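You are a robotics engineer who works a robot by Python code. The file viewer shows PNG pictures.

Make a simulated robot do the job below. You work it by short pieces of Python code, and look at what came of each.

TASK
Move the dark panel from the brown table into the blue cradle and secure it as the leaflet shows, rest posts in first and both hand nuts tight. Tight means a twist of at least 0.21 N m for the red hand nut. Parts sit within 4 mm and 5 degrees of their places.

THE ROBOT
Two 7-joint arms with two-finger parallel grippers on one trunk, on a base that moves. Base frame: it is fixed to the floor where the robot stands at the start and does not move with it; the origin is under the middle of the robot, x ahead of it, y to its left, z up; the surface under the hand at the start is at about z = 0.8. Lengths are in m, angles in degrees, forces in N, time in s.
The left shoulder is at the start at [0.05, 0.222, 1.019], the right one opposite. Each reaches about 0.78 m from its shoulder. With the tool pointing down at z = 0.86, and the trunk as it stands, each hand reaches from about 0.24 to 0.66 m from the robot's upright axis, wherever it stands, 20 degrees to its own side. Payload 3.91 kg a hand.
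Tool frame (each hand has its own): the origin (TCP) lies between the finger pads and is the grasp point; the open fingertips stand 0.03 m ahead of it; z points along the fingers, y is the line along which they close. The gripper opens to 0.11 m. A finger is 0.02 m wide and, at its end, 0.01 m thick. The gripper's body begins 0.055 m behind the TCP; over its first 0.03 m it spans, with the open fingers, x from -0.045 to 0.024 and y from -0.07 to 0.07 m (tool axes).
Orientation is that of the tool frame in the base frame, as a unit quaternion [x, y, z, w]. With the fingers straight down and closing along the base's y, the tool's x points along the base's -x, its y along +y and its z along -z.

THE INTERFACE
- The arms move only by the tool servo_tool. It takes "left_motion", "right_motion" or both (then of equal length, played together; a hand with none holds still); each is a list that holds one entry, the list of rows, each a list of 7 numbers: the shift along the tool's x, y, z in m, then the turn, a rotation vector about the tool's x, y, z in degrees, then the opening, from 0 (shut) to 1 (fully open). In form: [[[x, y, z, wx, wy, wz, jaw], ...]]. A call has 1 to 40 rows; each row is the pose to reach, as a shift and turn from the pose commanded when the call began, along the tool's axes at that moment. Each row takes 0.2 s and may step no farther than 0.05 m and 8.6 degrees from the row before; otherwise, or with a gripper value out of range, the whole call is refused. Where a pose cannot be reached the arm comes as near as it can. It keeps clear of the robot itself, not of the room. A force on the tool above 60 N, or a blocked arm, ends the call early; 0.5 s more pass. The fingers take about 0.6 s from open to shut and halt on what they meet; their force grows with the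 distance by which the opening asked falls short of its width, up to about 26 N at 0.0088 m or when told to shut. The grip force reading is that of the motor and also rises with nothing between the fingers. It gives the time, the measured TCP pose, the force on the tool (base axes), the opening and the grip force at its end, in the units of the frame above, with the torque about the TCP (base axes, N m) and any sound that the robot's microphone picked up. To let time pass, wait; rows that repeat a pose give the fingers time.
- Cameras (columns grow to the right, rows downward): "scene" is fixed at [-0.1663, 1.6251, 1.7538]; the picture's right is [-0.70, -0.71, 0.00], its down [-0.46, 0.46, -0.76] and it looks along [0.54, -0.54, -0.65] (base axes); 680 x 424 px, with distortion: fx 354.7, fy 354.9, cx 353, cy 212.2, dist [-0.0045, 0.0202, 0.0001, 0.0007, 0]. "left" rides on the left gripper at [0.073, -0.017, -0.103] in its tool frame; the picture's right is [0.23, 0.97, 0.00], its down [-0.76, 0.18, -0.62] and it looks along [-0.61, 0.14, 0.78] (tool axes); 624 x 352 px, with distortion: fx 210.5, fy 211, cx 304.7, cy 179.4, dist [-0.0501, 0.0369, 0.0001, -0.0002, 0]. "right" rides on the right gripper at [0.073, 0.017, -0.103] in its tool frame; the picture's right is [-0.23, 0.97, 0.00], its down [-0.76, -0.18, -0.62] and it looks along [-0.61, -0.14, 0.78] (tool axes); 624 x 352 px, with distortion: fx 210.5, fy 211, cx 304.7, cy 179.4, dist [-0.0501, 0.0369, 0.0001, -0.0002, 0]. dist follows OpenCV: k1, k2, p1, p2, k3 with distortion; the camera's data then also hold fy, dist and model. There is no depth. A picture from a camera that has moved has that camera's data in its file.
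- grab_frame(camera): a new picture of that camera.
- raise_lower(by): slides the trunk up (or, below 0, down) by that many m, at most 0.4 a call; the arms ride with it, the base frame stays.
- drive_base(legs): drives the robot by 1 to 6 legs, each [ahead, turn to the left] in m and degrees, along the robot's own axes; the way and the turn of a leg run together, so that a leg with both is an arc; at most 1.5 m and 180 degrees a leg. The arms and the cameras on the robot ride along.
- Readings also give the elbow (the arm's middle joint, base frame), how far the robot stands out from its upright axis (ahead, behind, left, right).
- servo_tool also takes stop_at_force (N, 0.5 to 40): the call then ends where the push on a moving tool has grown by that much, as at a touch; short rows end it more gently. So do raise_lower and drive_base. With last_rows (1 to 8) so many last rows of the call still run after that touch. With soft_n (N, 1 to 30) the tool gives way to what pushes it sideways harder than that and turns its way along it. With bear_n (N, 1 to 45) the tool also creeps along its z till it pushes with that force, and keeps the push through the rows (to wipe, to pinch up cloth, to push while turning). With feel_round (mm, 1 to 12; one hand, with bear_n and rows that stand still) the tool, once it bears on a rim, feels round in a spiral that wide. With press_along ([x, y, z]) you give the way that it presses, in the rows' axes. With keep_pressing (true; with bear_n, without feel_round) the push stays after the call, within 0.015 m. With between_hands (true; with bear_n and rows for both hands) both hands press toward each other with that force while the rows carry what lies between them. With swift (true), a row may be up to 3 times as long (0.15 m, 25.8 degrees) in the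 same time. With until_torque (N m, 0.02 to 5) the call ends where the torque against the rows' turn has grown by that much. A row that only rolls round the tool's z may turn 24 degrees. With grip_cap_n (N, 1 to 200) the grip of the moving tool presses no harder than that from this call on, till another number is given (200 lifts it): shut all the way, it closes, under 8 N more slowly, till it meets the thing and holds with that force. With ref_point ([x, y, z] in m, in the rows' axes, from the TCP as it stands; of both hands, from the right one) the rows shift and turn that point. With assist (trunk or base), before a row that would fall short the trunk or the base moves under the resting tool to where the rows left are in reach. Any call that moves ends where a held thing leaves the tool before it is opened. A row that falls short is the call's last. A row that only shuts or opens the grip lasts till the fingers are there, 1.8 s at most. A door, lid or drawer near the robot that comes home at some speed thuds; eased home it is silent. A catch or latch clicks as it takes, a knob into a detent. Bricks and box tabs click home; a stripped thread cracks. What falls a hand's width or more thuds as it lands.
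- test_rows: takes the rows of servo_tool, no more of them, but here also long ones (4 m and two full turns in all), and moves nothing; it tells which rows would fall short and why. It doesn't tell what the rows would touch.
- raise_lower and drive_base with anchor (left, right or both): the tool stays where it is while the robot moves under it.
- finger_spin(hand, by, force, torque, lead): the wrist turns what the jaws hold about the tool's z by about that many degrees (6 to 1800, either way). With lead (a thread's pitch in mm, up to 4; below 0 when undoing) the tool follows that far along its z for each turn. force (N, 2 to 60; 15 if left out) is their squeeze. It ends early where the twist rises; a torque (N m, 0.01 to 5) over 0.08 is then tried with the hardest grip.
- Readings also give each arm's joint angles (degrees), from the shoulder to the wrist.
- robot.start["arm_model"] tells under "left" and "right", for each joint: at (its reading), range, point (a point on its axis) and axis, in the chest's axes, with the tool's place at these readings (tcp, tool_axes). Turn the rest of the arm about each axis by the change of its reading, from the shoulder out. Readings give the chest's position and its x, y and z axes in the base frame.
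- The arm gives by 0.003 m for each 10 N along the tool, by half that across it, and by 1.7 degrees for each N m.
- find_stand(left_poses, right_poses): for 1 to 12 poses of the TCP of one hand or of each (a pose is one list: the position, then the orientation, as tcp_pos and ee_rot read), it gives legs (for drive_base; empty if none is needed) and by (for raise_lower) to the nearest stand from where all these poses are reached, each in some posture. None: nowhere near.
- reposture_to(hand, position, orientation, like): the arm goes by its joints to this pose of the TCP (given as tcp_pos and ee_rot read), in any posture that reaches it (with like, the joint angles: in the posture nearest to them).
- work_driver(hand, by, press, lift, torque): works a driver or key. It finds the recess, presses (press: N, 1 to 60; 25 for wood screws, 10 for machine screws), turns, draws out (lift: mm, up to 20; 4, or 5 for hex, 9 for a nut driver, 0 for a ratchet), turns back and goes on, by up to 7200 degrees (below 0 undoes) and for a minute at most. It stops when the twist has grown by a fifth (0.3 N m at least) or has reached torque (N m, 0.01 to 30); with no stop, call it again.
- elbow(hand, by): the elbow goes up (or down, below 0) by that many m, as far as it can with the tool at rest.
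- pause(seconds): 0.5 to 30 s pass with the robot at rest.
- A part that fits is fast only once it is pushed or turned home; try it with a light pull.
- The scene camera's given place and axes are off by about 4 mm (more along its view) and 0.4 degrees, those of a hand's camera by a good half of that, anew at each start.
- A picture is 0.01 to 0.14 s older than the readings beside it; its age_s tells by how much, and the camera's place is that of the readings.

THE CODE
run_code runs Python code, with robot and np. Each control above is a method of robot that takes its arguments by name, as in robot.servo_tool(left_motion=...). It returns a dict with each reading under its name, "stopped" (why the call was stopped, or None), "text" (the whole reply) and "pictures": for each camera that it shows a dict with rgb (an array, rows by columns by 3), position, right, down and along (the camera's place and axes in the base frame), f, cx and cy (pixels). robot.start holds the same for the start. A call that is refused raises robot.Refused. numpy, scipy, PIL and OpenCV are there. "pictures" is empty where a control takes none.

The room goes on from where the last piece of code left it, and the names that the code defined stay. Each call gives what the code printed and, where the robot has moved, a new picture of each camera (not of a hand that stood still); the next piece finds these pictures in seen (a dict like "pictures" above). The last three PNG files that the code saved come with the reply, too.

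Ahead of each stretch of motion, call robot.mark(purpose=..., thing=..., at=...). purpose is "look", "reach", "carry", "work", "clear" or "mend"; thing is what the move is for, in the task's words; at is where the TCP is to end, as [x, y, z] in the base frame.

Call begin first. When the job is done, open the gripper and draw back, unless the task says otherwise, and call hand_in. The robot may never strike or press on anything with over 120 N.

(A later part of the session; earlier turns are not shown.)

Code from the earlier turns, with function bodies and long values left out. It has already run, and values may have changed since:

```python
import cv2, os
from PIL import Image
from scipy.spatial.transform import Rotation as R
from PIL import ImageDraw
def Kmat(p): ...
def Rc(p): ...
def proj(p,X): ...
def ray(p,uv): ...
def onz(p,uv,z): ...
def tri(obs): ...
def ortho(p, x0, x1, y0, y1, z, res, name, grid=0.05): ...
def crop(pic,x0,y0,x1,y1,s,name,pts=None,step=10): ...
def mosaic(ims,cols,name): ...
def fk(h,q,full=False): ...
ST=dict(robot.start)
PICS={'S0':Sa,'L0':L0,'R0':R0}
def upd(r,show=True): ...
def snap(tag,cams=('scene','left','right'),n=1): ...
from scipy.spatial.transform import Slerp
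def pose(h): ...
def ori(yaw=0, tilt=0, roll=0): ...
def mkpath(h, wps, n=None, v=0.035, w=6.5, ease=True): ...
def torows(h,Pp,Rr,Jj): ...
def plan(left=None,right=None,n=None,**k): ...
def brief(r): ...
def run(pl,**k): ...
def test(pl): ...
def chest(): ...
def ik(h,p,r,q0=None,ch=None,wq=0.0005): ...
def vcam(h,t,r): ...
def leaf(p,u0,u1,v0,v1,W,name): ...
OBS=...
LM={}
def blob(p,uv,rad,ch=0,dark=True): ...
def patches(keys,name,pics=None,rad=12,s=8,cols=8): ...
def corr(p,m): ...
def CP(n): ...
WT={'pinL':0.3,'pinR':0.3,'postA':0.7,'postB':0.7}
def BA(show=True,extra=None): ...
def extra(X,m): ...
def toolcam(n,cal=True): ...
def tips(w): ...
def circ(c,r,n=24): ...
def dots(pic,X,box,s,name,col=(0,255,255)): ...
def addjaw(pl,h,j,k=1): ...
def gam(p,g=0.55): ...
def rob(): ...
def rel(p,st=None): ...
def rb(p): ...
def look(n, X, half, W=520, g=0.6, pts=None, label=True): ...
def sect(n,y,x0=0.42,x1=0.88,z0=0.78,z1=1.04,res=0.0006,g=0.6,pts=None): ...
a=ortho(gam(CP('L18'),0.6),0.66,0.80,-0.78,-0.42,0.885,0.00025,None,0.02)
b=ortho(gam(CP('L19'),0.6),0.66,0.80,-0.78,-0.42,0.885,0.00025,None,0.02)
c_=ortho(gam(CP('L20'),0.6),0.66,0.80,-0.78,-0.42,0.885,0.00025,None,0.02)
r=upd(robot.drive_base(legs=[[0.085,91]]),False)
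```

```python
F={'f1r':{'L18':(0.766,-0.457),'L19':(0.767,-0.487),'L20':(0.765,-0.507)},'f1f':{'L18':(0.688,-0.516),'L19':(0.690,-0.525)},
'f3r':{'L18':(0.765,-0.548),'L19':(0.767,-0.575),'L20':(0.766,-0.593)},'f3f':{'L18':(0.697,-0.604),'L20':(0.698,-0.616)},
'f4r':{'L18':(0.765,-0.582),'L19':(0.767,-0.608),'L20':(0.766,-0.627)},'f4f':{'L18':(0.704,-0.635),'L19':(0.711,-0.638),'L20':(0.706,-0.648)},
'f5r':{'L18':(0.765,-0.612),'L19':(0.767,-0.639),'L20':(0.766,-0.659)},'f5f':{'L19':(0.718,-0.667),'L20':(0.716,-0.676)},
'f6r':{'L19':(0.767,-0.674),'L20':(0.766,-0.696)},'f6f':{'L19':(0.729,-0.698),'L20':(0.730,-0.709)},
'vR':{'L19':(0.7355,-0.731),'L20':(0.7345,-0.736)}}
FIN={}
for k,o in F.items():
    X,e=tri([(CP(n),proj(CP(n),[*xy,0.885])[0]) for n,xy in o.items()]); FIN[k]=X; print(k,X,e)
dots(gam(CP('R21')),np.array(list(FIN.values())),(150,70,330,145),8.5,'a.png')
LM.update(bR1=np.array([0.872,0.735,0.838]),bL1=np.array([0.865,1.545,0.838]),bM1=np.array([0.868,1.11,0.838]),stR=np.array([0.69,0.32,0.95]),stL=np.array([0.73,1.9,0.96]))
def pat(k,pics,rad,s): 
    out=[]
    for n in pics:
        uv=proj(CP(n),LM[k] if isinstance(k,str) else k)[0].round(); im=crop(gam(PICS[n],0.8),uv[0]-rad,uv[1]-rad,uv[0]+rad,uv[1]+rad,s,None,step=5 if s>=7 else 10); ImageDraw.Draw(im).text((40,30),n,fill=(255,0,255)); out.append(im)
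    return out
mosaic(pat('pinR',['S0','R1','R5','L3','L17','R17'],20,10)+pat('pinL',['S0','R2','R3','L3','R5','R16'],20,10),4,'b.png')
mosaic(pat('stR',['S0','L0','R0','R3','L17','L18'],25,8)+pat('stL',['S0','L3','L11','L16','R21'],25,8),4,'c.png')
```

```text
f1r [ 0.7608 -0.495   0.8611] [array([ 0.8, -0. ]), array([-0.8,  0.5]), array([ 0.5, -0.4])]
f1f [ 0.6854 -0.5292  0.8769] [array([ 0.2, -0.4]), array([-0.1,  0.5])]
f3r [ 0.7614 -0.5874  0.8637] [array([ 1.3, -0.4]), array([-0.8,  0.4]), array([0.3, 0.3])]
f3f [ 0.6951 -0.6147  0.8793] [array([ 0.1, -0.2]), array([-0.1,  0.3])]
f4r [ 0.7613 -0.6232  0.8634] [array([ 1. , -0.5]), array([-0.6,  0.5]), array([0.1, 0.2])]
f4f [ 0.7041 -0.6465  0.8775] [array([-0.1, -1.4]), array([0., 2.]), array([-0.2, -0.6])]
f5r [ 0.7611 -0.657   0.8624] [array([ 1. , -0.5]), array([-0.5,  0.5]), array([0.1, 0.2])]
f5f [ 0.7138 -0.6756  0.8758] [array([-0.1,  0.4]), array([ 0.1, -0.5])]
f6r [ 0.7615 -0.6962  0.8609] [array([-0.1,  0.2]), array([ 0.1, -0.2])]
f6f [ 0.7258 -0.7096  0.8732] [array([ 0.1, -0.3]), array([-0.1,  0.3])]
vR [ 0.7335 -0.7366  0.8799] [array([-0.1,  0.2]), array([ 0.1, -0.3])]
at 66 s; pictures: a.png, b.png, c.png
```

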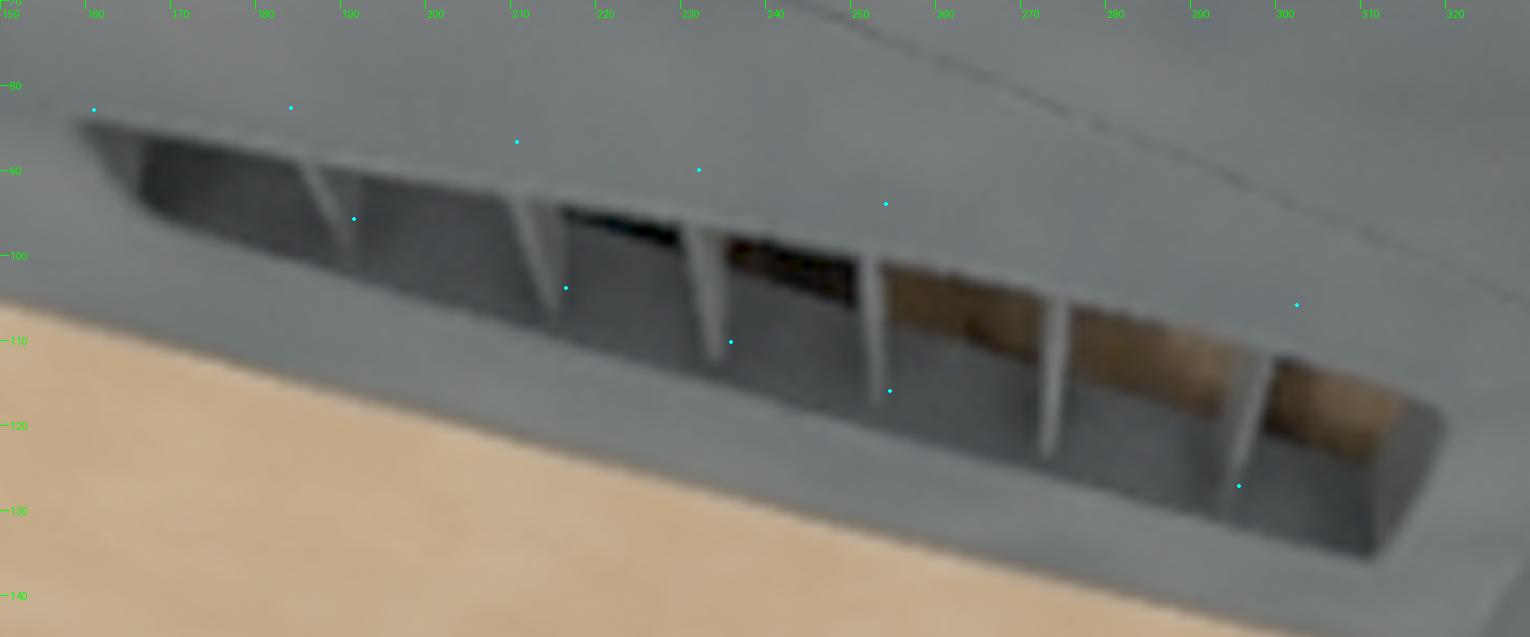

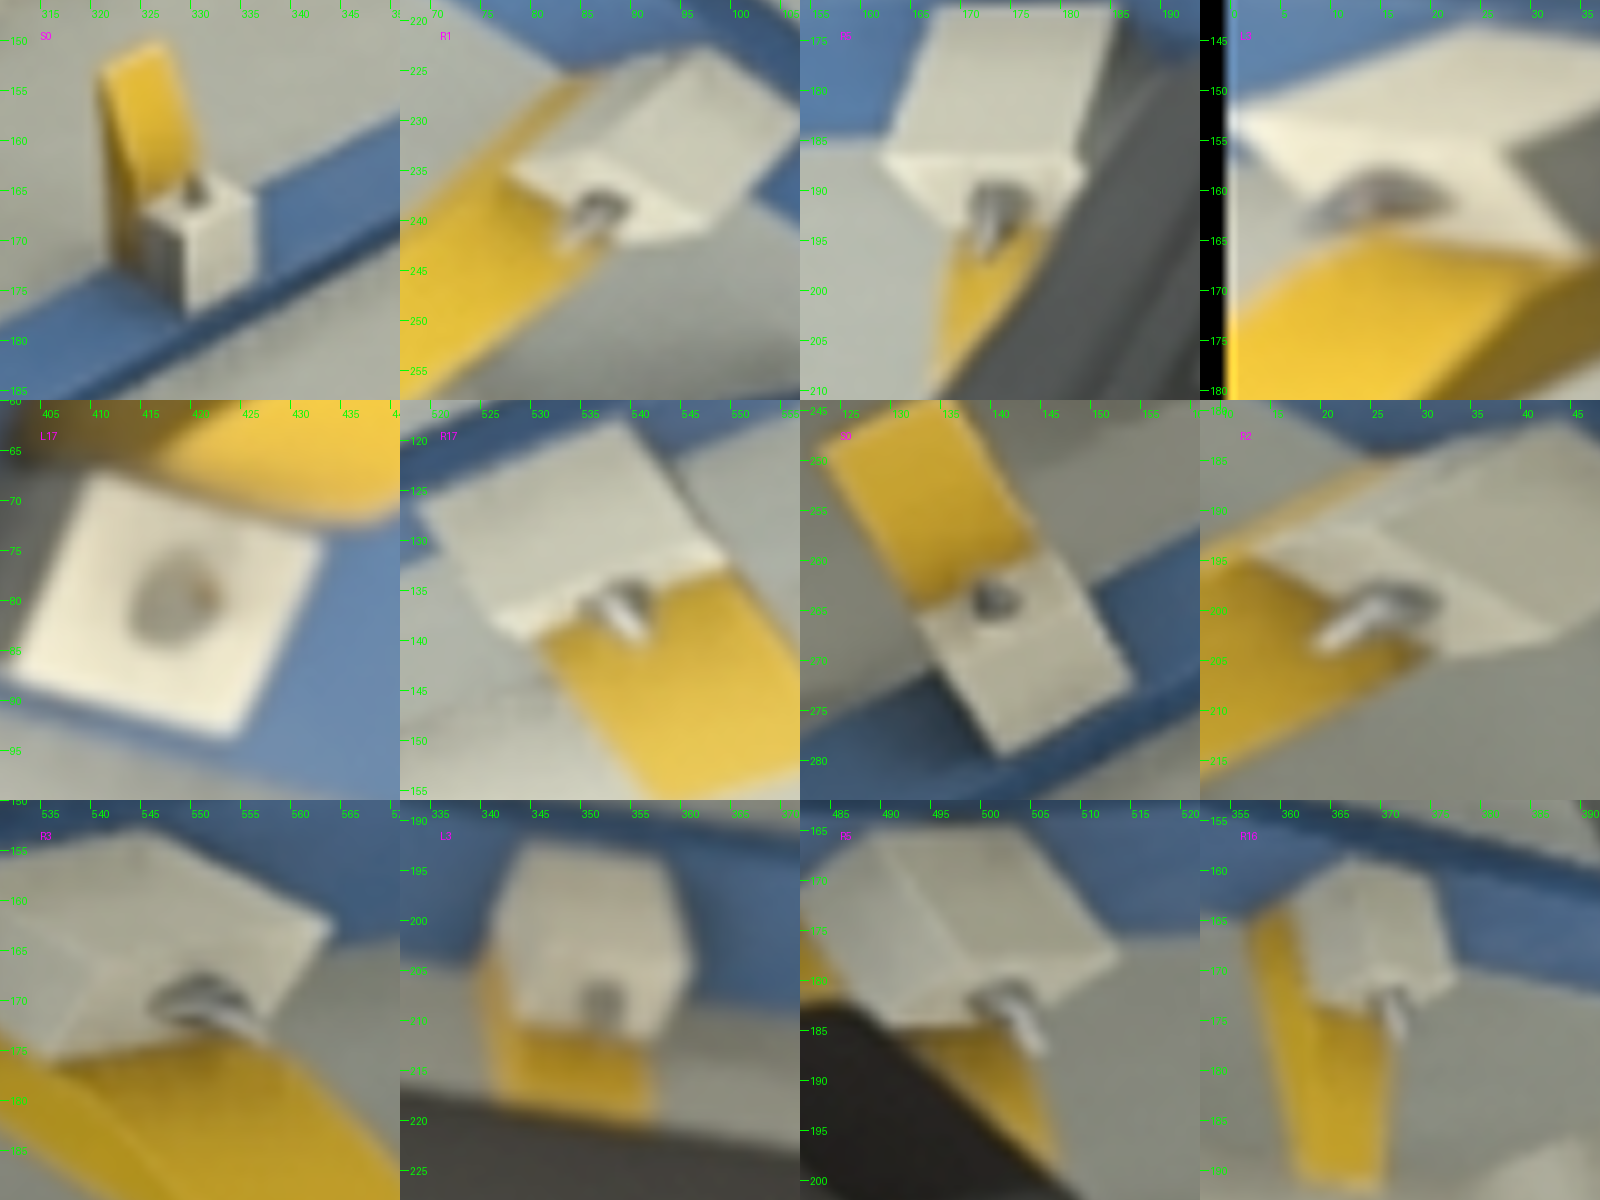

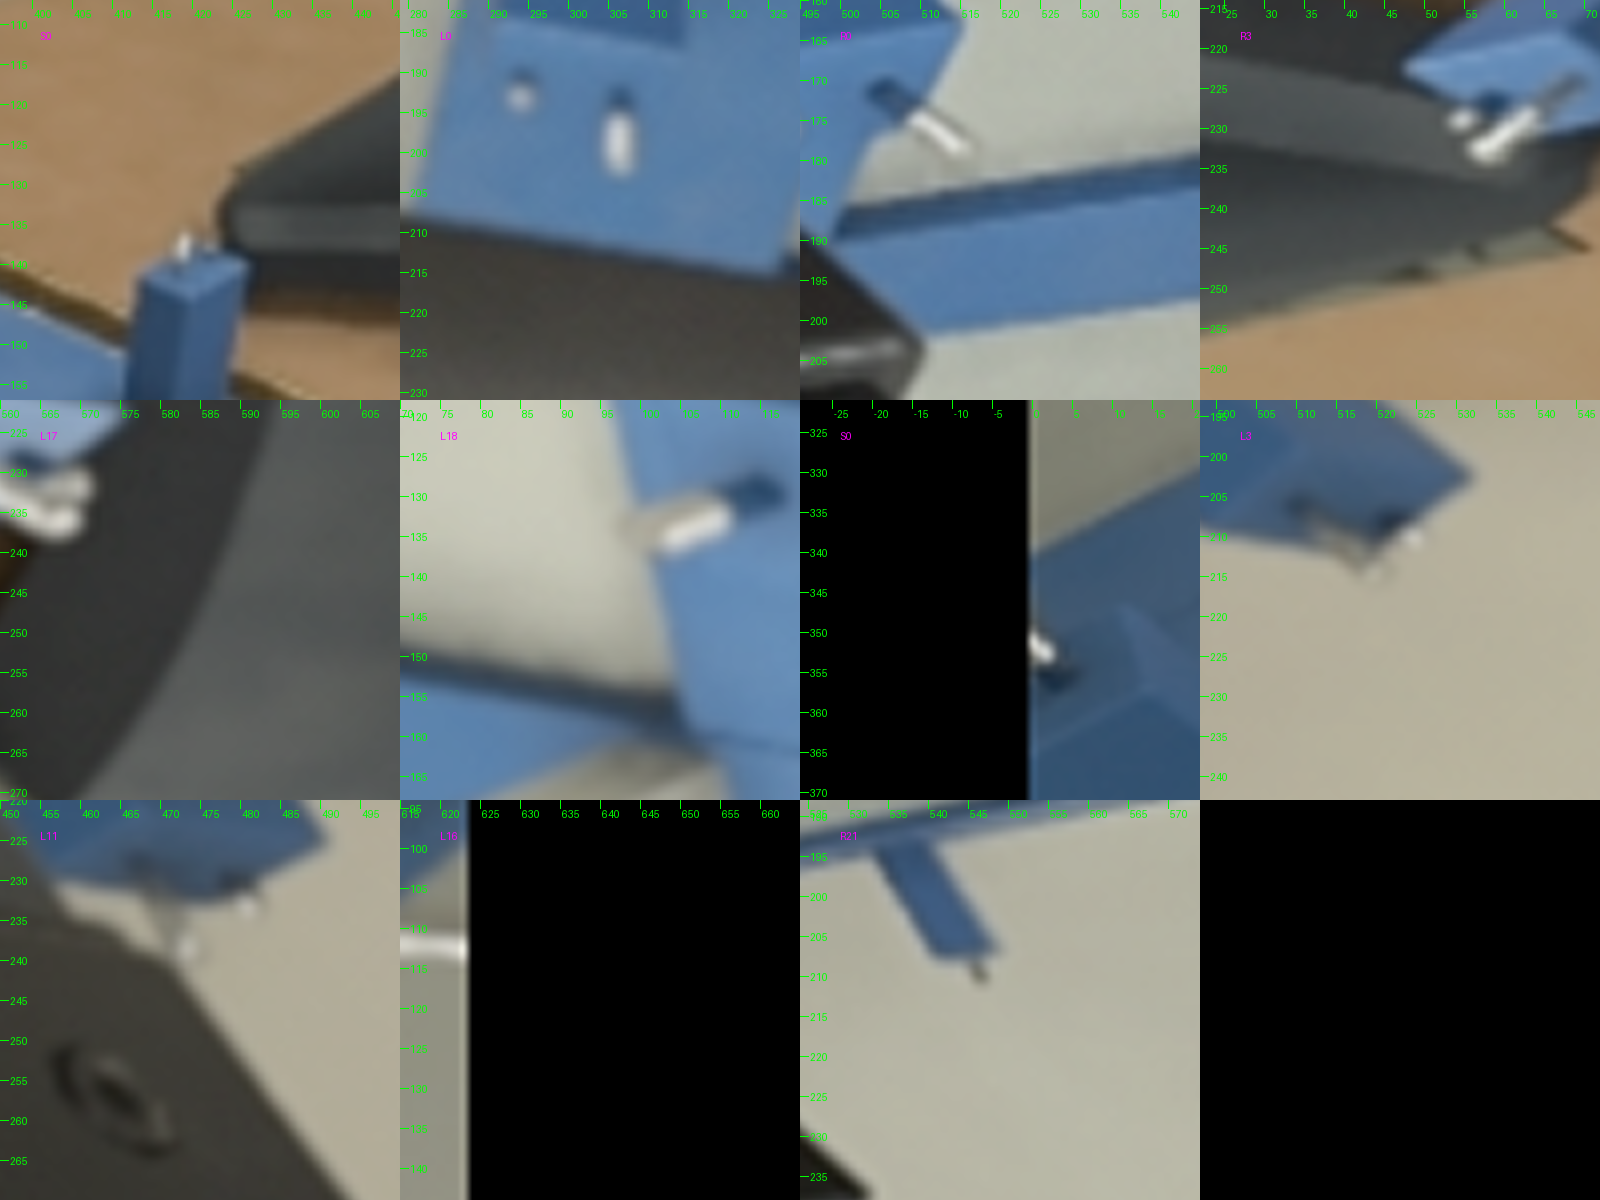

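```python
for k in('bR1','bL1','bM1','stR','stL'): LM.pop(k,None)
OBS.update({
'bRfl':{'S0':(329.3,168.6),'R1':(97.3,240.8),'L3':(27,153),'L17':(401.5,87.5),'R17':(550,132.7)},
'bRfr':{'S0':(336,165.7),'R1':(85.3,232.7),'R5':(161.8,186.6),'L17':(424.3,94)},
'bRrl':{'L3':(36,164.5),'L17':(410,67),'S0':(324,166.5)},
'bRrr':{'R1':(77,235),'L17':(433.3,74),'R5':(168,194),'R17':(528.5,140.3)},
'tipR':{'R1':(82.7,243.5),'R5':(173,197.3),'L3':(7.5,161.3),'L17':(422.5,79.5),'R17':(540.8,140.3)},
'tipL':{'R2':(19.3,204),'R3':(557,173.3),'R5':(506.3,187.3),'R16':(372.3,177)},
'bLfl':{'R2':(44,202),'R3':(564.5,162.5),'L3':(361.7,204),'R5':(514,177.3),'R16':(377.6,171)},
'bLrr':{'R2':(13,194.3),'R3':(536,176.5),'L3':(343.3,210.7),'R5':(490.7,184.7),'R16':(363,173.3)},
'stR':{'S0':(419,136.5),'L0':(306.3,201.3),'R0':(515,178.7),'R3':(57,232.8),'L17':(567.5,236),'L18':(99.5,135.3)},
'dwR':{'L0':(294,193.3),'R3':(54.5,229),'L17':(569.3,232)},
'stL':{'L3':(519.8,214.3),'L11':(473.5,238.7),'R21':(546.8,210.3)},
'dwL':{'L3':(524.7,210.2),'L11':(481,233)},
's1':{'L18':(393.3,93),'L19':(155.5,19.3)},'s2':{'L18':(468.3,113.5),'L19':(261.5,49.5)},'s3':{'L18':(530,129),'L19':(343,72)},
's4':{'L18':(594.5,142),'L19':(416.2,93),'L20':(238.7,39)},'s5':{'L19':(481.3,110.5),'L20':(323.5,63.5)},'s6':{'L19':(535.5,124.5),'L20':(389,83)},'s7':{'L19':(579,133.5),'L20':(435,96)},'s8':{'L19':(612.5,139.5),'L20':(465.3,104.5)},
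'h1':{'R0':(161,177.3),'R19':(596,73),'R21':(390.7,64)},'h2':{'R0':(154.5,177.8),'R19':(577.7,81),'R21':(385.8,57.5)},'h3':{'R0':(147,179.3),'R19':(560.5,89.7),'R21':(378.5,52)},'h4':{'R0':(141,180),'R19':(546.5,96.3),'R21':(372.5,45)},
'tcB':{'L0':(297.5,27),'L21':(356,55.5),'R21':(588,100)},
'tcB2':{'S0':(598.5,86),'R19':(282,192.7),'R20':(324,161.5),'R18':(250.5,214)},
})
for k in('pinL','pinR','pArchL','pArchR','pK2','pK','pN1','pN2'): OBS.pop(k,None)
OBS['cC']['L17']=(519.5,122.8); OBS['cE']['L21']=(428,47.5)
OBS['pTipL']['L21']=(422,108.5); OBS['pClip1']['L21']=(351.7,171); OBS['pClip1']['R21']=(533,95.5)
OBS['pVent'].update({'L19':tuple(proj(CP('L19'),[0.7355,-0.731,0.885])[0]),'L20':tuple(proj(CP('L20'),[0.7345,-0.736,0.885])[0]),'R21':(158.5,84)})
for k in('h1','h2','h3','h4'):
    for n,uv in OBS[k].items(): OBS[k][n]=tuple(blob(PICS[n],uv,3 if n=='R0' else 4.5,ch=2)[0])
for k in('stR','stL','dwR','dwL','tipL','tipR','tcB','tcB2'): WT[k]=0.45
for k in('h1','h2','h3','h4'): WT[k]=0.6
def extra(X,m):
    z=np.array([X[k][2] for k in('cA','cB','cC','cD','cE')]); zb=np.array([X[k][2] for k in('bRfl','bRfr','bRrl','bRrr','bLfl','bLrr')]); zs=np.array([X['s%d'%i][2] for i in range(1,9)])
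    return np.r_[(z-z.mean())/0.0005,(zb-zb.mean())/0.0007,(zs-zs.mean())/0.001,(X['postA'][2]-X['postB'][2])/0.001,(X['clLa'][2]-X['clLb'][2])/0.0003,(X['nutL'][2]-X['nutR'][2])/0.0003,(z.mean()-0.8)/0.001]
BA(extra=extra)
```

```text
S [ 0.8 -3.2  9.7] [-0.23  0.17 -0.38] sd [2.  2.5 1.7] [0.1  0.08 0.08]
L [1.1 1.7 2.9] [-0.27 -0.09 -0.38] sd [0.6 0.9 0.9] [0.11 0.06 0.07]
R [-0.2  0.9  1.4] [ 0.12  0.36 -0.12] sd [0.5 0.9 0.7] [0.09 0.06 0.06]
cost 119.83088873739732 213
postA [0.4254 1.3423 0.815 ] [1.  0.6 1.8] S0(-0.1,-0.0) R2(-0.0,0.3) L5(-0.2,-0.1)
postB [0.4235 1.2837 0.8151] [0.9 0.6 1.6] S0(-0.1,0.2) R2(0.1,0.1) L5(0.2,0.0) L6(-0.1,0.0) R11(-0.1,-0.0)
sock1 [0.5173 1.2203 0.8204] [0.6 0.6 1.1] S0(-0.1,-0.1) R3(0.1,0.2) L3(-0.1,-0.2) L5(0.1,-0.1)
sock2 [0.5341 0.7061 0.814 ] [0.6 0.6 1.1] S0(-0.1,-0.1) R3(-0.0,-0.1) L0(-0.0,0.0) R13(-0.0,-0.0)
nutR [0.4366 0.8584 0.801 ] [0.6 0.7 1.1] S0(-0.1,-0.1) R3(-0.0,-0.1) L0(-0.1,0.0)
clLa [0.4248 1.5351 0.8243] [0.7 0.8 1.2] S0(0.2,0.0) R2(-0.1,-0.1) L3(0.1,0.1) L5(0.0,0.0)
clLb [0.4247 1.5648 0.8244] [0.7 0.8 1.2] S0(0.1,0.1) R2(-0.0,-0.1) L3(0.1,0.0) L5(-0.0,0.0)
clRa [0.4297 0.6961 0.8239] [0.6 0.7 1.1] S0(-0.2,-0.2) L0(-0.1,0.0) R3(-0.0,-0.2)
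clRb [0.4297 0.6661 0.8239] [0.6 0.7 1.1] S0(-0.2,0.0) L0(0.0,-0.0) R3(0.0,-0.2) R13(-0.0,0.0)
nutL [0.4298 1.1446 0.801 ] [0.7 0.9 1.1] S0(0.0,0.0) L5(-0.1,0.0) R11(0.1,-0.0)
cA [0.5687 1.0962 0.7996] [0.6 0.6 0.9] S0(-0.3,-0.3) L0(0.4,-0.1) L3(0.3,-0.3) R3(-0.4,0.4) R5(-0.1,0.1)
cB [0.5675 1.1559 0.8002] [0.6 0.6 0.9] S0(0.2,0.0) L0(-0.3,0.1) L1(0.0,-0.0) L3(0.1,-0.7) R3(0.0,0.1) R5(0.2,0.2)
cC [0.8692 0.4382 0.8003] [0.9 0.9 0.9] S0(0.2,0.2) R1(-0.0,-0.1) R5(0.1,-0.1) L17(-0.1,-0.1)
cD [0.8622 1.7958 0.8   ] [1.5 1.5 0.9] S0(-0.2,0.0) R2(-0.2,-0.2) R5(0.0,-0.2)
cE [0.5022 0.2818 0.7997] [0.7 0.6 0.9] L0(0.2,0.0) R0(0.2,0.0) R1(-0.0,-0.1) S0(-0.2,-0.5) L21(-0.2,0.0)
pTipL [0.5429 0.1843 0.8092] [2.  1.3 3.5] S0(-0.6,-0.1) R0(0.1,-0.3) L0(-0.1,-0.1) L21(0.0,0.2)
pClip1 [0.4539 0.0176 0.8118] [1.2 1.4 2.5] S0(0.1,-0.1) R0(0.4,-1.2) L0(-0.3,-0.6) L21(-0.4,0.1) R21(-1.5,1.3)
pClip2 [ 0.4634 -0.3816  0.8285] [3.7 8.1 9.3] S2(-0.0,-0.0) R0(-0.0,-0.0)
pClip3 [ 0.4499 -0.5896  0.8254] [ 4.5 16.6 12.8] S2(-0.1,-0.0) R0(-0.0,-0.0)
pClip4 [ 0.4466 -0.7186  0.8167] [ 5.1 23.9 15.4] S2(0.2,0.0) R0(0.0,0.0)
pClip5 [ 0.5422 -0.5426  0.8853] [ 7.3 16.5 12.1] S2(-0.1,-0.1) R0(-0.0,-0.1)
pVent [ 0.7352 -0.7375  0.8806] [1.4 1.1 1.8] S2(0.3,-0.6) R0(-2.0,0.3) L19(-0.1,-0.8) L20(-0.0,-0.5) R21(0.4,-0.3)
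bRfl [0.8738 0.7411 0.8465] [0.8 0.8 1.1] S0(-0.1,0.8) R1(0.4,0.5) L3(-0.4,1.1) L17(-0.1,-0.2) R17(-1.0,-2.0)
bRfr [0.874  0.6955 0.8454] [0.8 0.8 1.1] S0(0.6,0.0) R1(0.2,0.3) R5(-0.2,0.1) L17(-0.1,-0.3)
bRrl [0.9059 0.7404 0.8459] [0.8 0.9 1.2] L3(0.2,0.3) L17(0.0,0.1) S0(0.7,0.1)
bRrr [0.9059 0.6955 0.8452] [0.9 0.8 1.1] R1(-0.2,-0.3) L17(0.1,0.2) R5(0.2,-0.3) R17(0.5,0.6)
tipR [0.8907 0.7179 0.8637] [1.2 1.1 1.4] R1(-0.4,-0.7) R5(-0.5,-0.4) L3(1.2,0.7) L17(0.6,1.6) R17(0.9,0.7)
tipL [0.8854 1.5665 0.8657] [2.3 1.9 1.4] R2(0.0,-0.8) R3(0.5,0.6) R5(0.1,-0.4) R16(-0.6,-0.1)
bLfl [0.8707 1.5892 0.8454] [1.3 1.2 1.1] R2(0.1,0.4) R3(-0.2,-0.3) L3(-1.3,0.6) R5(0.5,-0.0) R16(-0.0,0.0)
bLrr [0.904  1.5479 0.8459] [1.4 1.1 1.1] R2(-0.1,0.0) R3(0.3,-0.1) L3(0.2,-0.4) R5(-1.0,0.1) R16(0.3,0.1)
stR [0.6924 0.3274 0.9308] [0.8 0.8 1.1] S0(0.2,-0.5) L0(-0.1,-0.5) R0(0.1,0.1) R3(0.3,0.0) L17(0.0,0.1) L18(-0.0,-0.0)
dwR [0.6925 0.2977 0.9126] [1.1 1.5 1.4] L0(0.0,-0.1) R3(0.1,0.1) L17(0.0,0.0)
stL [0.7284 1.9071 0.9467] [3.9 6.8 3.9] L3(-0.1,-0.2) L11(0.1,0.0) R21(-0.3,0.8)
dwL [0.7266 1.933  0.9307] [ 5.7 10.2  5.7] L3(-0.1,-0.1) L11(0.1,0.1)
s1 [ 0.8449 -0.1212  0.8069] [0.9 0.9 1.5] L18(0.1,-0.1) L19(-0.0,0.1)
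s2 [ 0.8464 -0.2917  0.8073] [0.9 0.8 1.6] L18(-0.0,-0.0) L19(0.0,-0.0)
s3 [ 0.8476 -0.4413  0.8076] [1.  1.  1.7] L18(-0.1,-0.0) L19(0.1,-0.0)
s4 [ 0.8491 -0.5915  0.8071] [1.  1.  1.7] L18(0.1,0.2) L19(-0.3,-0.3) L20(0.1,0.1)
s5 [ 0.8507 -0.7416  0.8069] [1.1 1.3 1.7] L19(-0.0,0.3) L20(0.0,-0.3)
s6 [ 0.8515 -0.8715  0.8069] [1.2 1.7 1.7] L19(-0.0,0.2) L20(0.0,-0.2)
s7 [ 0.8534 -0.9711  0.8065] [1.3 2.1 1.8] L19(0.1,0.0) L20(-0.1,0.0)
s8 [ 0.8546 -1.0406  0.807 ] [1.4 2.5 1.8] L19(0.0,-0.1) L20(-0.0,0.1)
h1 [ 0.5521 -0.4563  0.8718] [1.  0.9 1.4] R0(0.3,-0.3) R19(0.2,0.5) R21(-0.1,-0.3)
h2 [ 0.549  -0.4722  0.8719] [1.  0.9 1.4] R0(0.2,-0.2) R19(0.2,0.4) R21(-0.0,-0.2)
h3 [ 0.5481 -0.4907  0.8743] [1.  1.  1.4] R0(-0.4,0.8) R19(-0.1,-0.7) R21(-0.0,-0.0)
h4 [ 0.5454 -0.5072  0.8759] [1.  1.  1.4] R0(-0.2,0.2) R19(-0.4,-0.5) R21(0.2,0.3)
tcB [0.3831 0.2352 0.7936] [1.  1.  2.9] L0(-0.1,0.7) L21(0.5,0.1) R21(0.6,-1.0)
tcB2 [ 0.3895 -1.3652  0.7959] [4.6 7.7 4.1] S0(-0.0,0.7) R19(0.1,0.5) R20(-0.0,0.0) R18(-0.0,0.0)
at 66 s; pictures: none, as the robot has not moved
```

```python
for tl_ in(15,20):
    print(tl_,proj(vcam('right',[0.735,-0.667,0.87],ori(21.5,tl_,180)),[LM['s%d'%i] for i in(3,4,5,6,7)]).round().tolist())
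r=upd(robot.raise_lower(by=0.09),False); brief(r)
RG=ori(21.5,17,180); LG=ori(8,90,90)
print(ik('right',[0.735,-0.667,0.87],RG,[110,20,-100,40,-70,70,40]))
print(ik('left',[0.40,-0.25,0.872],LG),ik('left',[0.53,-0.235,0.872],LG),ik('left',[0.40,-0.25,0.872],LG,[0,25,0,110,0,0,-90]))
pr=np.array([0.735,-0.667,0.87])-RG.apply([0,0,0.085])
pl=plan(left=[([0.36,-0.08,1.03],ori(0,50,90),0.7),([0.40,-0.253,0.875],LG,0.45)],right=[([0.63,-0.66,1.07],ori(33,23,90),0.6),(pr,RG,0.17)],w=7.5); test(pl); print(len(pl['left_motion'][0]))
```

```text
15 [[-104.0, -163.0], [223.0, -43.0], [447.0, -7.0], [705.0, -6.0], [1219.0, -73.0]]
20 [[-13.0, -91.0], [233.0, -21.0], [440.0, 8.0], [684.0, 12.0], [1186.0, -49.0]]
clock: 67.5
left_tcp_pos: [0.2985, 0.1417, 1.2096]
left_ee_rot: [0.69, 0.718, 0.061, -0.063]
left_contact_force: [-0.3, 0.1, -0.9]
left_wrist_torque: [-0.02, 0.0, 0.02]
left_gripper_width: 0.1099
left_grip_force: 0.0
left_joint angles: [11.7, 124.7, -15.8, 41.4, 108.4, -106.0, -142.2]
right_tcp_pos: [0.5476, -0.6433, 1.1687]
right_ee_rot: [-0.37, 0.892, 0.098, 0.239]
right_contact_force: [-0.8, 0.9, -0.1]
right_wrist_torque: [0.0, 0.0, -0.02]
right_gripper_width: 0.1089
right_grip_force: 0.0
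right_joint angles: [130.3, 38.3, -94.5, 104.3, -66.3, 74.4, -155.5]
trunk travel left (down, up): [-0.35, 0.133]
robot x, y, heading: [0.1219, -0.5786, 0.6]
chest position: [0.1242, -0.5789, 1.1079]
(array([  94.7,   16.4, -111.7,   62. ,  -83.3,   58.8,   24.7]), np.float64(0.0), np.float64(0.0))
(array([ -62.2,   24.5,   10.4,  137. ,   74.1,   24. , -140.4]), np.float64(0.0), np.float64(0.0)) (array([ -20.9,   -6.1,   24.3,  125.1,   55.1,  -21.2, -139.8]), np.float64(0.0), np.float64(0.0)) (array([-57. ,   4.8,  18. , 137. ,   9.2,   8. , -81.5]), np.float64(0.0), np.float64(0.0))
left hand would fall short: row 18, 19, 20, 21, 22, 23, 24, 25, 26 (row 18: joint 2 at its end (1 is at the shoulder); short by 0.009 m and 2.0 degrees; another posture of the arm reaches the last pose; with assist the robot looks for a place from which the rows are in reach)
right hand would fall short: row 26, 27, 28, 29 (row 26: joint 7 at its end (1 is at the shoulder); short by 0.006 m and 175.0 degrees; another posture of the arm reaches the last pose; with assist the robot looks for a place from which the rows are in reach)
29
at 67 s; pictures: scene, right, left
```

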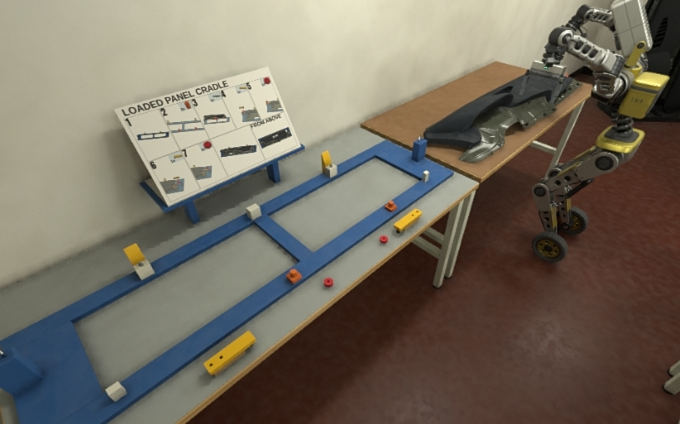

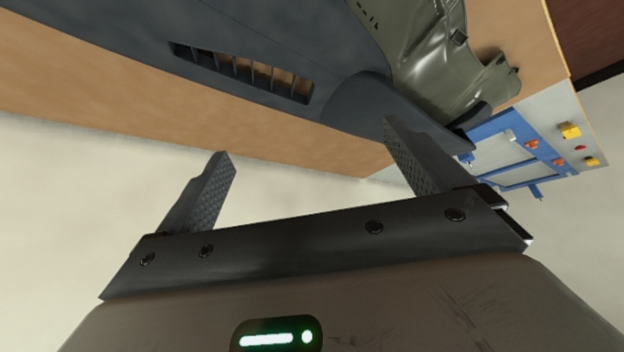

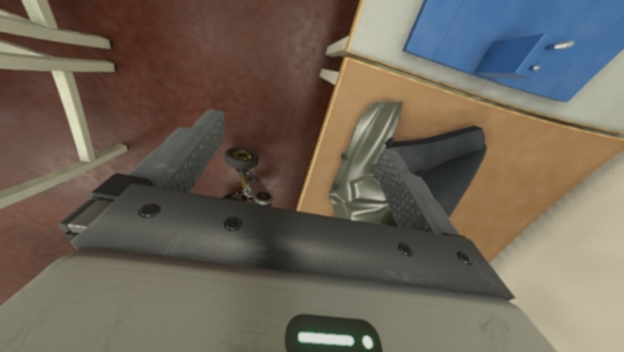

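```python
snap(22,n=3)
def torows(h,Pp,Rr,Jj):
    p0,r0=pose(h); out=[]; prev=np.zeros(3)
    for i in range(len(Pp)):
        rv=(r0.inv()*Rr[i]).as_rotvec(degrees=True); a=np.linalg.norm(rv)
        if a>1e-6:
            alt=rv*(1-360/a)
            if np.linalg.norm(alt-prev)<np.linalg.norm(rv-prev): rv=alt
        prev=rv; out.append([*map(float,r0.inv().apply(Pp[i]-p0)),*map(float,rv),float(np.clip(Jj[i],0,1))])
    return out
test(plan(right=[([0.63,-0.66,1.07],ori(33,23,90),0.6),(pr,RG,0.17)],w=7.5))
def world(h,q):
    c,A=chest(); pos,Rm,pts,_=fk(h,q,True); return c+A@pos,A@Rm,c+pts@A.T
for seed in([-57,5,18,137,9,8,-81],[-62,25,10,137,74,24,-140],[-62,25,10,137,-106,-24,40],[-60,45,10,137,-100,-45,50]):
    q=ik('left',[0.41,-0.252,0.875],LG,seed)[0]; q2=ik('left',[0.47,-0.244,0.875],LG,q)[0]; q3=ik('left',[0.53,-0.235,0.875],LG,q2)[0]; q4=ik('left',[0.50,-0.235,0.96],ori(8,98,90),q3); print(q,q2,q3,q4,world('left',q)[2][3])
q0=np.array(ST['left_joint angles'])
for qe in(ik('left',[0.41,-0.252,0.875],LG,[-62,25,10,137,74,24,-140])[0],ik('left',[0.41,-0.252,0.875],LG,[-62,25,10,137,-106,-24,40])[0],ik('left',[0.41,-0.252,0.875],LG,[-57,5,18,137,9,8,-81])[0]):
    print(qe)
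    for s in np.linspace(0,1,11):
        p,Rm,pts=world('left',q0+(qe-q0)*s); print('  ',p.round(3),Rm[:,2].round(2),'wrist',pts[5].round(3),'elbow',pts[3].round(2))
```

```text
every row is in reach
[-54.7   4.7  17.6 137.3   8.6   5.5 -81.5] [-40.2   7.6  16.6 132.8   8.1  -4.7 -81.7] [-26.7  10.4  14.9 125.6   7.7 -11.2 -81.9] (array([-30.5,  10.9,  20.2, 138.8,   9.8, -13.3, -79.9]), np.float64(0.0), np.float64(0.0)) [-0.0588 -0.328   0.9213]
[ -59.3   22.4   10.7  137.3   77.9   20.6 -145.1] [ -45.7   33.8    5.7  132.8  105.8   26.7 -167.1] [ -30.7   44.1   -2.4  125.6  118.5   33.3 -172. ] (array([ -40.8,   45.5,    9.8,  138.8,  118.9,   35.1, -172. ]), np.float64(0.0), np.float64(0.0)) [-0.0543 -0.2415  0.9513]
[ -59.3   22.4   10.7  137.3 -102.1  -20.6   34.9] [-45.7  33.8   5.7 132.8 -74.2 -26.7  12.9] [-30.8  40.6  -0.5 125.6 -60.4 -30.2   4.7] (array([-39.8,  41.4,  10.8, 138.8, -59.3, -31.4,   4.1]), np.float64(0.0), np.float64(0.0)) [-0.0543 -0.2415  0.9513]
[-62.2  42.4   3.5 137.3 -90.8 -41.2  30.4] [-46.5  46.4   0.2 132.8 -74.5 -39.2  19.4] [-30.2  48.9  -5.5 125.6 -62.4 -37.7  12. ] (array([-41.7,  49.4,   8.8, 138.8, -62.3, -38.7,  11.2]), np.float64(0.0), np.float64(0.0)) [-0.014  -0.1564  0.9881]
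[ -59.3   22.4   10.7  137.3   77.9   20.6 -145.1]
   [0.299 0.141 1.21 ] [-0.01  0.17 -0.99] wrist [0.3   0.108 1.397] elbow [ 0.16 -0.11  1.27]
   [0.375 0.151 1.095] [-0.02  0.18 -0.98] wrist [0.38  0.117 1.282] elbow [ 0.18 -0.08  1.23]
   [0.431 0.128 0.975] [ 0.02  0.14 -0.99] wrist [0.428 0.1   1.163] elbow [ 0.19 -0.07  1.18]
   [0.465 0.072 0.863] [ 0.11  0.05 -0.99] wrist [0.444 0.062 1.051] elbow [ 0.19 -0.06  1.12]
   [ 0.479 -0.005  0.773] [ 0.23 -0.08 -0.97] wrist [0.436 0.009 0.958] elbow [ 0.18 -0.06  1.07]
   [ 0.48  -0.093  0.718] [ 0.38 -0.23 -0.9 ] wrist [ 0.409 -0.05   0.889] elbow [ 0.15 -0.07  1.02]
   [ 0.474 -0.175  0.699] [ 0.54 -0.34 -0.77] wrist [ 0.371 -0.111  0.845] elbow [ 0.12 -0.09  0.98]
   [ 0.465 -0.238  0.714] [ 0.71 -0.38 -0.59] wrist [ 0.33  -0.166  0.826] elbow [ 0.08 -0.12  0.96]
   [ 0.455 -0.272  0.754] [ 0.87 -0.31 -0.39] wrist [ 0.29  -0.214  0.828] elbow [ 0.03 -0.15  0.94]
   [ 0.438 -0.274  0.81 ] [ 0.97 -0.12 -0.19] wrist [ 0.253 -0.251  0.846] elbow [-0.01 -0.2   0.94]
   [ 0.41  -0.252  0.875] [ 0.99  0.14 -0.  ] wrist [ 0.222 -0.278  0.875] elbow [-0.05 -0.24  0.95]
[ -59.3   22.4   10.7  137.3 -102.1  -20.6   34.9]
   [0.299 0.141 1.21 ] [-0.01  0.17 -0.99] wrist [0.3   0.108 1.397] elbow [ 0.16 -0.11  1.27]
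   [0.326 0.183 1.112] [-0.28  0.34 -0.9 ] wrist [0.38  0.117 1.282] elbow [ 0.18 -0.08  1.23]
   [0.355 0.206 1.023] [-0.38  0.56 -0.74] wrist [0.428 0.1   1.163] elbow [ 0.19 -0.07  1.18]
   [0.391 0.205 0.938] [-0.28  0.75 -0.59] wrist [0.444 0.062 1.051] elbow [ 0.19 -0.06  1.12]
   [0.428 0.173 0.861] [-0.04  0.86 -0.51] wrist [0.436 0.009 0.958] elbow [ 0.18 -0.06  1.07]
   [0.459 0.11  0.799] [ 0.26  0.84 -0.47] wrist [ 0.409 -0.05   0.888] elbow [ 0.15 -0.07  1.02]
   [0.475 0.027 0.765] [ 0.55  0.72 -0.42] wrist [ 0.371 -0.111  0.845] elbow [ 0.12 -0.09  0.98]
   [ 0.475 -0.061  0.762] [ 0.76  0.55 -0.34] wrist [ 0.33  -0.166  0.826] elbow [ 0.08 -0.12  0.96]
   [ 0.461 -0.141  0.787] [ 0.9   0.38 -0.21] wrist [ 0.29  -0.214  0.828] elbow [ 0.03 -0.15  0.94]
   [ 0.437 -0.205  0.829] [ 0.97  0.24 -0.09] wrist [ 0.253 -0.251  0.845] elbow [-0.01 -0.2   0.94]
   [ 0.41  -0.252  0.875] [ 0.99  0.14 -0.  ] wrist [ 0.222 -0.278  0.875] elbow [-0.05 -0.24  0.95]
[-54.7   4.7  17.6 137.3   8.6   5.5 -81.5]
   [0.299 0.141 1.21 ] [-0.01  0.17 -0.99] wrist [0.3   0.108 1.397] elbow [ 0.16 -0.11  1.27]
   [0.36  0.163 1.088] [-0.1   0.22 -0.97] wrist [0.38  0.121 1.272] elbow [ 0.18 -0.08  1.22]
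   [0.407 0.152 0.962] [-0.11  0.26 -0.96] wrist [0.427 0.102 1.145] elbow [ 0.19 -0.06  1.16]
   [0.439 0.109 0.846] [-0.02  0.26 -0.97] wrist [0.443 0.06  1.03 ] elbow [ 0.19 -0.06  1.1 ]
   [0.459 0.04  0.752] [ 0.13  0.2  -0.97] wrist [0.434 0.002 0.937] elbow [ 0.17 -0.07  1.04]
   [ 0.468 -0.044  0.692] [ 0.32  0.1  -0.94] wrist [ 0.407 -0.062  0.871] elbow [ 0.14 -0.09  0.98]
   [ 0.471 -0.126  0.672] [ 0.52 -0.01 -0.85] wrist [ 0.371 -0.124  0.833] elbow [ 0.1  -0.12  0.94]
   [ 0.468 -0.192  0.688] [ 0.72 -0.07 -0.69] wrist [ 0.332 -0.178  0.82 ] elbow [ 0.06 -0.16  0.91]
   [ 0.459 -0.233  0.734] [ 0.88 -0.06 -0.48] wrist [ 0.293 -0.222  0.825] elbow [ 0.01 -0.21  0.9 ]
   [ 0.44  -0.25   0.799] [ 0.97  0.02 -0.24] wrist [ 0.256 -0.255  0.845] elbow [-0.03 -0.27  0.9 ]
   [ 0.41  -0.252  0.875] [0.99 0.14 0.  ] wrist [ 0.222 -0.278  0.875] elbow [-0.06 -0.33  0.92]
at 67 s; pictures: scene
```

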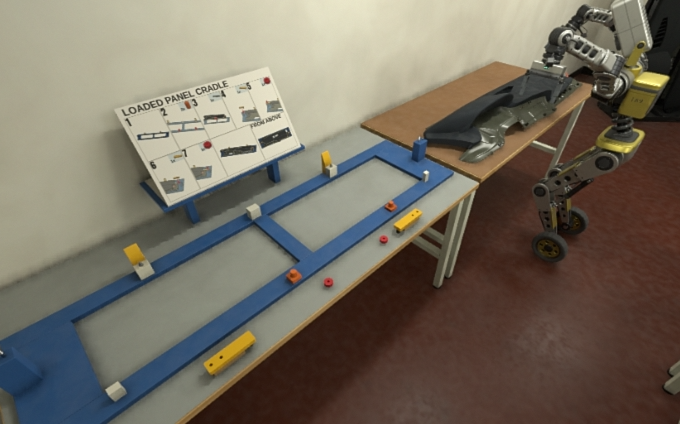

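```python
for tp,ro in(([0.41,-0.03,1.04],ori(15,80,90)),([0.40,-0.08,1.0],ori(15,85,90)),([0.40,0.0,1.02],ori(20,80,90))):
    qe=ik('left',tp,ro,[-50,50,20,125,-85,-45,25])[0]; print(tp,qe)
    for s in np.linspace(0,1,9):
        p,Rm,pts=world('left',q0+(qe-q0)*s); print('  ',p.round(3),Rm[:,2].round(2),'wrist',pts[5].round(3),'elbow',pts[3].round(2))
```

```text
[0.41, -0.03, 1.04] [ -64.9   35.6   77.1  129.6 -104.7   24.4   90.2]
   [0.299 0.141 1.21 ] [-0.01  0.17 -0.99] wrist [0.3   0.108 1.397] elbow [ 0.16 -0.11  1.27]
   [0.372 0.196 1.133] [-0.13  0.5  -0.86] wrist [0.397 0.101 1.296] elbow [ 0.19 -0.08  1.23]
   [0.454 0.219 1.081] [ 0.02  0.77 -0.64] wrist [0.449 0.073 1.202] elbow [ 0.2  -0.07  1.17]
   [0.527 0.202 1.056] [ 0.34  0.87 -0.37] wrist [0.463 0.038 1.126] elbow [ 0.19 -0.06  1.11]
   [0.568 0.153 1.059] [ 0.64  0.76 -0.08] wrist [0.447 0.008 1.075] elbow [ 0.17 -0.06  1.06]
   [0.566 0.087 1.076] [0.83 0.53 0.15] wrist [ 0.408 -0.014  1.047] elbow [ 0.13 -0.07  1.02]
   [0.53  0.022 1.084] [0.93 0.28 0.24] wrist [ 0.353 -0.031  1.039] elbow [ 0.07 -0.1   1.  ]
   [ 0.477 -0.023  1.067] [0.99 0.14 0.1 ] wrist [ 0.29  -0.05   1.049] elbow [ 0.02 -0.13  0.99]
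   [ 0.41 -0.03  1.04] [ 0.95  0.25 -0.17] wrist [ 0.229 -0.079  1.073] elbow [-0.04 -0.17  1.01]
[0.4, -0.08, 1.0] [ -53.9   21.6   63.7  137.6 -112.6   22.3   82.1]
   [0.299 0.141 1.21 ] [-0.01  0.17 -0.99] wrist [0.3   0.108 1.397] elbow [ 0.16 -0.11  1.27]
   [0.368 0.197 1.115] [-0.15  0.48 -0.86] wrist [0.396 0.105 1.28 ] elbow [ 0.18 -0.08  1.22]
   [0.449 0.216 1.046] [ 0.01  0.75 -0.66] wrist [0.448 0.073 1.172] elbow [ 0.19 -0.06  1.15]
   [0.524 0.19  1.009] [ 0.34  0.84 -0.42] wrist [0.46  0.03  1.088] elbow [ 0.18 -0.06  1.09]
   [0.566 0.13  1.006] [ 0.66  0.74 -0.13] wrist [ 0.441 -0.011  1.031] elbow [ 0.16 -0.07  1.03]
   [0.56  0.056 1.024] [0.84 0.53 0.13] wrist [ 0.401 -0.044  1.   ] elbow [ 0.12 -0.09  0.98]
   [ 0.52  -0.015  1.038] [0.92 0.29 0.25] wrist [ 0.345 -0.07   0.99 ] elbow [ 0.07 -0.13  0.95]
   [ 0.465 -0.066  1.027] [0.97 0.16 0.17] wrist [ 0.28  -0.096  0.996] elbow [ 0.01 -0.18  0.93]
   [ 0.4  -0.08  1.  ] [ 0.96  0.26 -0.09] wrist [ 0.217 -0.129  1.016] elbow [-0.04 -0.23  0.94]
[0.4, 0.0, 1.02] [ -59.6   33.5   73.6  125.9 -109.4   25.4   89.6]
   [0.299 0.141 1.21 ] [-0.01  0.17 -0.99] wrist [0.3   0.108 1.397] elbow [ 0.16 -0.11  1.27]
   [0.368 0.199 1.133] [-0.13  0.5  -0.86] wrist [0.393 0.104 1.296] elbow [ 0.18 -0.08  1.22]
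   [0.447 0.226 1.082] [ 0.01  0.78 -0.63] wrist [0.445 0.079 1.201] elbow [ 0.2  -0.07  1.17]
   [0.52  0.213 1.057] [ 0.32  0.88 -0.35] wrist [0.459 0.046 1.125] elbow [ 0.19 -0.06  1.11]
   [0.561 0.166 1.058] [ 0.62  0.78 -0.07] wrist [0.444 0.017 1.071] elbow [ 0.17 -0.06  1.06]
   [0.561 0.102 1.071] [0.81 0.56 0.16] wrist [ 0.406 -0.005  1.039] elbow [ 0.13 -0.08  1.01]
   [0.527 0.04  1.072] [0.92 0.32 0.24] wrist [ 0.352 -0.021  1.027] elbow [ 0.08 -0.1   0.99]
   [0.474 0.    1.05 ] [0.98 0.2  0.09] wrist [ 0.288 -0.038  1.032] elbow [ 0.02 -0.13  0.98]
   [0.4  0.   1.02] [ 0.93  0.34 -0.17] wrist [ 0.224 -0.064  1.053] elbow [-0.03 -0.18  0.98]
at 67 s; pictures: none, as the robot has not moved
```

```python
def follow(h,q,wps,n=8):
    p0,R0_,_=world(h,q); r0=R.from_matrix(R0_)
    for p,r in wps:
        sl=Slerp([0,1],R.concatenate([r0,r]))
        for s in np.linspace(0,1,n+1)[1:]: q,e,ea=ik(h,p0+(np.array(p)-p0)*s,sl(s),q)
        print('   ->',q,e,ea,'elbow',world(h,q)[2][3].round(2)); p0,r0=np.array(p),r
    return q
for tp,ro in(([0.385,-0.02,0.99],ori(38,80,90)),([0.39,-0.02,0.99],ori(35,72,90))):
    qe=ik('left',tp,ro,[-55,55,35,132,-85,-45,45])[0]; print(tp,qe)
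    for s in np.linspace(0,1,9):
        p,Rm,pts=world('left',q0+(qe-q0)*s); print('  ',p.round(3),Rm[:,2].round(2),Rm[:,0].round(2),'wrist',pts[5].round(3),'elbow',pts[3].round(2))
    follow('left',qe,[([0.41,-0.252,0.875],LG),([0.53,-0.235,0.875],LG)])
```

```text
[0.385, -0.02, 0.99] [-66.   32.5  62.4 138.4   2.7 -35.6 -25.3]
   [0.299 0.141 1.21 ] [-0.01  0.17 -0.99] [-0.04  0.98  0.17] wrist [0.3   0.108 1.397] elbow [ 0.16 -0.11  1.27]
   [0.378 0.149 1.101] [-0.12  0.25 -0.96] [-0.01  0.97  0.25] wrist [0.401 0.102 1.284] elbow [ 0.19 -0.08  1.22]
   [0.435 0.132 0.997] [-0.1   0.33 -0.94] [0.01 0.94 0.34] wrist [0.454 0.068 1.175] elbow [ 0.2  -0.06  1.17]
   [0.472 0.098 0.913] [ 0.03  0.39 -0.92] [-0.03  0.92  0.39] wrist [0.466 0.024 1.088] elbow [ 0.19 -0.06  1.11]
   [0.49  0.06  0.861] [ 0.23  0.41 -0.88] [-0.16  0.91  0.38] wrist [ 0.447 -0.018  1.029] elbow [ 0.16 -0.06  1.05]
   [0.489 0.03  0.847] [ 0.43  0.43 -0.79] [-0.33  0.89  0.31] wrist [ 0.407 -0.052  0.997] elbow [ 0.12 -0.08  1.01]
   [0.468 0.013 0.868] [ 0.6   0.49 -0.63] [-0.49  0.85  0.19] wrist [ 0.354 -0.079  0.988] elbow [ 0.07 -0.1   0.99]
   [0.431 0.002 0.92 ] [ 0.72  0.56 -0.41] [-0.59  0.8   0.07] wrist [ 0.294 -0.105  0.998] elbow [ 0.01 -0.14  0.99]
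   [ 0.385 -0.02   0.99 ] [ 0.78  0.61 -0.17] [-0.61  0.79  0.  ] wrist [ 0.238 -0.135  1.023] elbow [-0.05 -0.18  1.  ]
   -> [-53.6   1.2  19.2 137.3 -29.9   6.2 -44.2] 0.0 0.0 elbow [-0.06 -0.35  0.92]
   -> [-28.5  17.9  11.1 125.6 -26.5 -12.6 -43.1] 0.0 0.0 elbow [ 0.05 -0.26  0.85]
[0.39, -0.02, 0.99] [-66.   35.   68.8 137.4  25.7 -39.9 -41.7]
   [0.299 0.141 1.21 ] [-0.01  0.17 -0.99] [-0.04  0.98  0.17] wrist [0.3   0.108 1.397] elbow [ 0.16 -0.11  1.27]
   [0.385 0.14  1.104] [-0.08  0.21 -0.97] [0.03 0.98 0.21] wrist [0.4   0.1   1.289] elbow [ 0.19 -0.08  1.23]
   [0.445 0.114 1.004] [-0.05  0.25 -0.97] [0.07 0.97 0.25] wrist [0.454 0.067 1.188] elbow [ 0.2  -0.07  1.17]
   [0.482 0.074 0.924] [ 0.08  0.26 -0.96] [0.04 0.96 0.26] wrist [0.468 0.025 1.107] elbow [ 0.19 -0.06  1.11]
   [0.498 0.035 0.875] [ 0.25  0.26 -0.93] [-0.06  0.97  0.25] wrist [ 0.45  -0.014  1.052] elbow [ 0.17 -0.06  1.06]
   [0.495 0.007 0.86 ] [ 0.44  0.27 -0.85] [-0.21  0.96  0.2 ] wrist [ 0.411 -0.045  1.023] elbow [ 0.12 -0.08  1.02]
   [ 0.474 -0.004  0.879] [ 0.61  0.34 -0.72] [-0.38  0.92  0.12] wrist [ 0.358 -0.068  1.015] elbow [ 0.07 -0.1   1.  ]
   [ 0.436 -0.007  0.925] [ 0.72  0.45 -0.53] [-0.51  0.86  0.04] wrist [ 0.299 -0.092  1.025] elbow [ 0.01 -0.13  0.99]
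   [ 0.39 -0.02  0.99] [ 0.78  0.55 -0.31] [-0.57  0.82 -0.  ] wrist [ 0.242 -0.123  1.049] elbow [-0.04 -0.17  1.01]
   -> [-54.5   4.   17.9 137.3  -0.3   5.4 -72.9] 0.0 0.0 elbow [-0.06 -0.33  0.92]
   -> [-27.1  12.   14.  125.6  -0.2 -11.1 -72.9] 0.0 0.0 elbow [ 0.06 -0.29  0.84]
at 67 s; pictures: none, as the robot has not moved
```

```python
tp,ro=[0.41,-0.05,1.03],ori(15,83,90)
qe,e,ea=ik('left',tp,ro,[-60,32,72,132,-105,22,85]); print(qe,e,ea)
zs=[]
for s in np.linspace(0,1,9):
    p,Rm,pts=world('left',q0+(qe-q0)*s); zs.append(p[2]); print('  ',p.round(3),Rm[:,2].round(2))
follow('left',qe,[([0.41,-0.252,0.875],LG),([0.53,-0.235,0.875],LG)])
if min(zs)>1.01 and e<0.002:
    robot.mark(purpose='reach',thing='dark panel',at=[0.53,-0.235,0.875])
    r=upd(robot.reposture_to(hand='left',position=tp,orientation=list(ro.as_quat()),like=list(map(float,qe))),False); brief(r)
    snap(23,('left',),n=3)
    pl=plan(left=[([0.405,-0.16,0.92],ori(12,88,90),0.7),([0.405,-0.253,0.875],LG,0.45)],right=[([0.63,-0.66,1.07],ori(33,23,90),0.6),(pr,RG,0.17)],w=7.5); test(pl)
```

```text
[ -57.7   30.8   71.5  133.3 -110.4   24.9   89.5] 0.0 0.0
   [0.299 0.141 1.21 ] [-0.01  0.17 -0.99]
   [0.37  0.197 1.129] [-0.13  0.5  -0.86]
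   [0.453 0.219 1.074] [ 0.03  0.77 -0.63]
   [0.529 0.198 1.049] [ 0.35  0.86 -0.36]
   [0.571 0.142 1.053] [ 0.66  0.75 -0.07]
   [0.567 0.071 1.071] [0.84 0.51 0.18]
   [0.53  0.002 1.079] [0.93 0.26 0.27]
   [ 0.477 -0.045  1.06 ] [0.98 0.13 0.14]
   [ 0.41 -0.05  1.03] [ 0.96  0.26 -0.12]
   -> [ -55.8    8.2   16.1  137.3 -138.8   -7.2   67. ] 0.0 0.0 elbow [-0.06 -0.31  0.93]
   -> [ -24.5    3.3   18.7  125.6 -144.    14.2   65.5] 0.0 0.0 elbow [ 0.07 -0.33  0.83]
clock: 72.5
left_tcp_pos: [0.4098, -0.0498, 1.0295]
left_ee_rot: [0.456, 0.594, 0.526, 0.403]
left_contact_force: [0.4, 0.4, 0.8]
left_wrist_torque: [0.03, 0.0, 0.01]
left_gripper_width: 0.1099
left_grip_force: 0.1
left_joint angles: [32.6, 137.9, -85.4, 133.6, -70.9, -47.2, 84.1]
right_tcp_pos: [0.548, -0.6451, 1.1709]
right_ee_rot: [-0.37, 0.893, 0.098, 0.239]
right_contact_force: [0.0, -1.1, -0.5]
right_wrist_torque: [0.0, 0.02, -0.03]
right_gripper_width: 0.1089
right_grip_force: 0.1
right_joint angles: [130.3, 38.2, -94.4, 104.3, -66.3, 74.4, -155.5]
trunk travel left (down, up): [-0.35, 0.133]
robot x, y, heading: [0.1219, -0.5786, 0.6]
chest position: [0.124, -0.579, 1.1084]
every row is in reach
at 72 s; pictures: scene, left
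```

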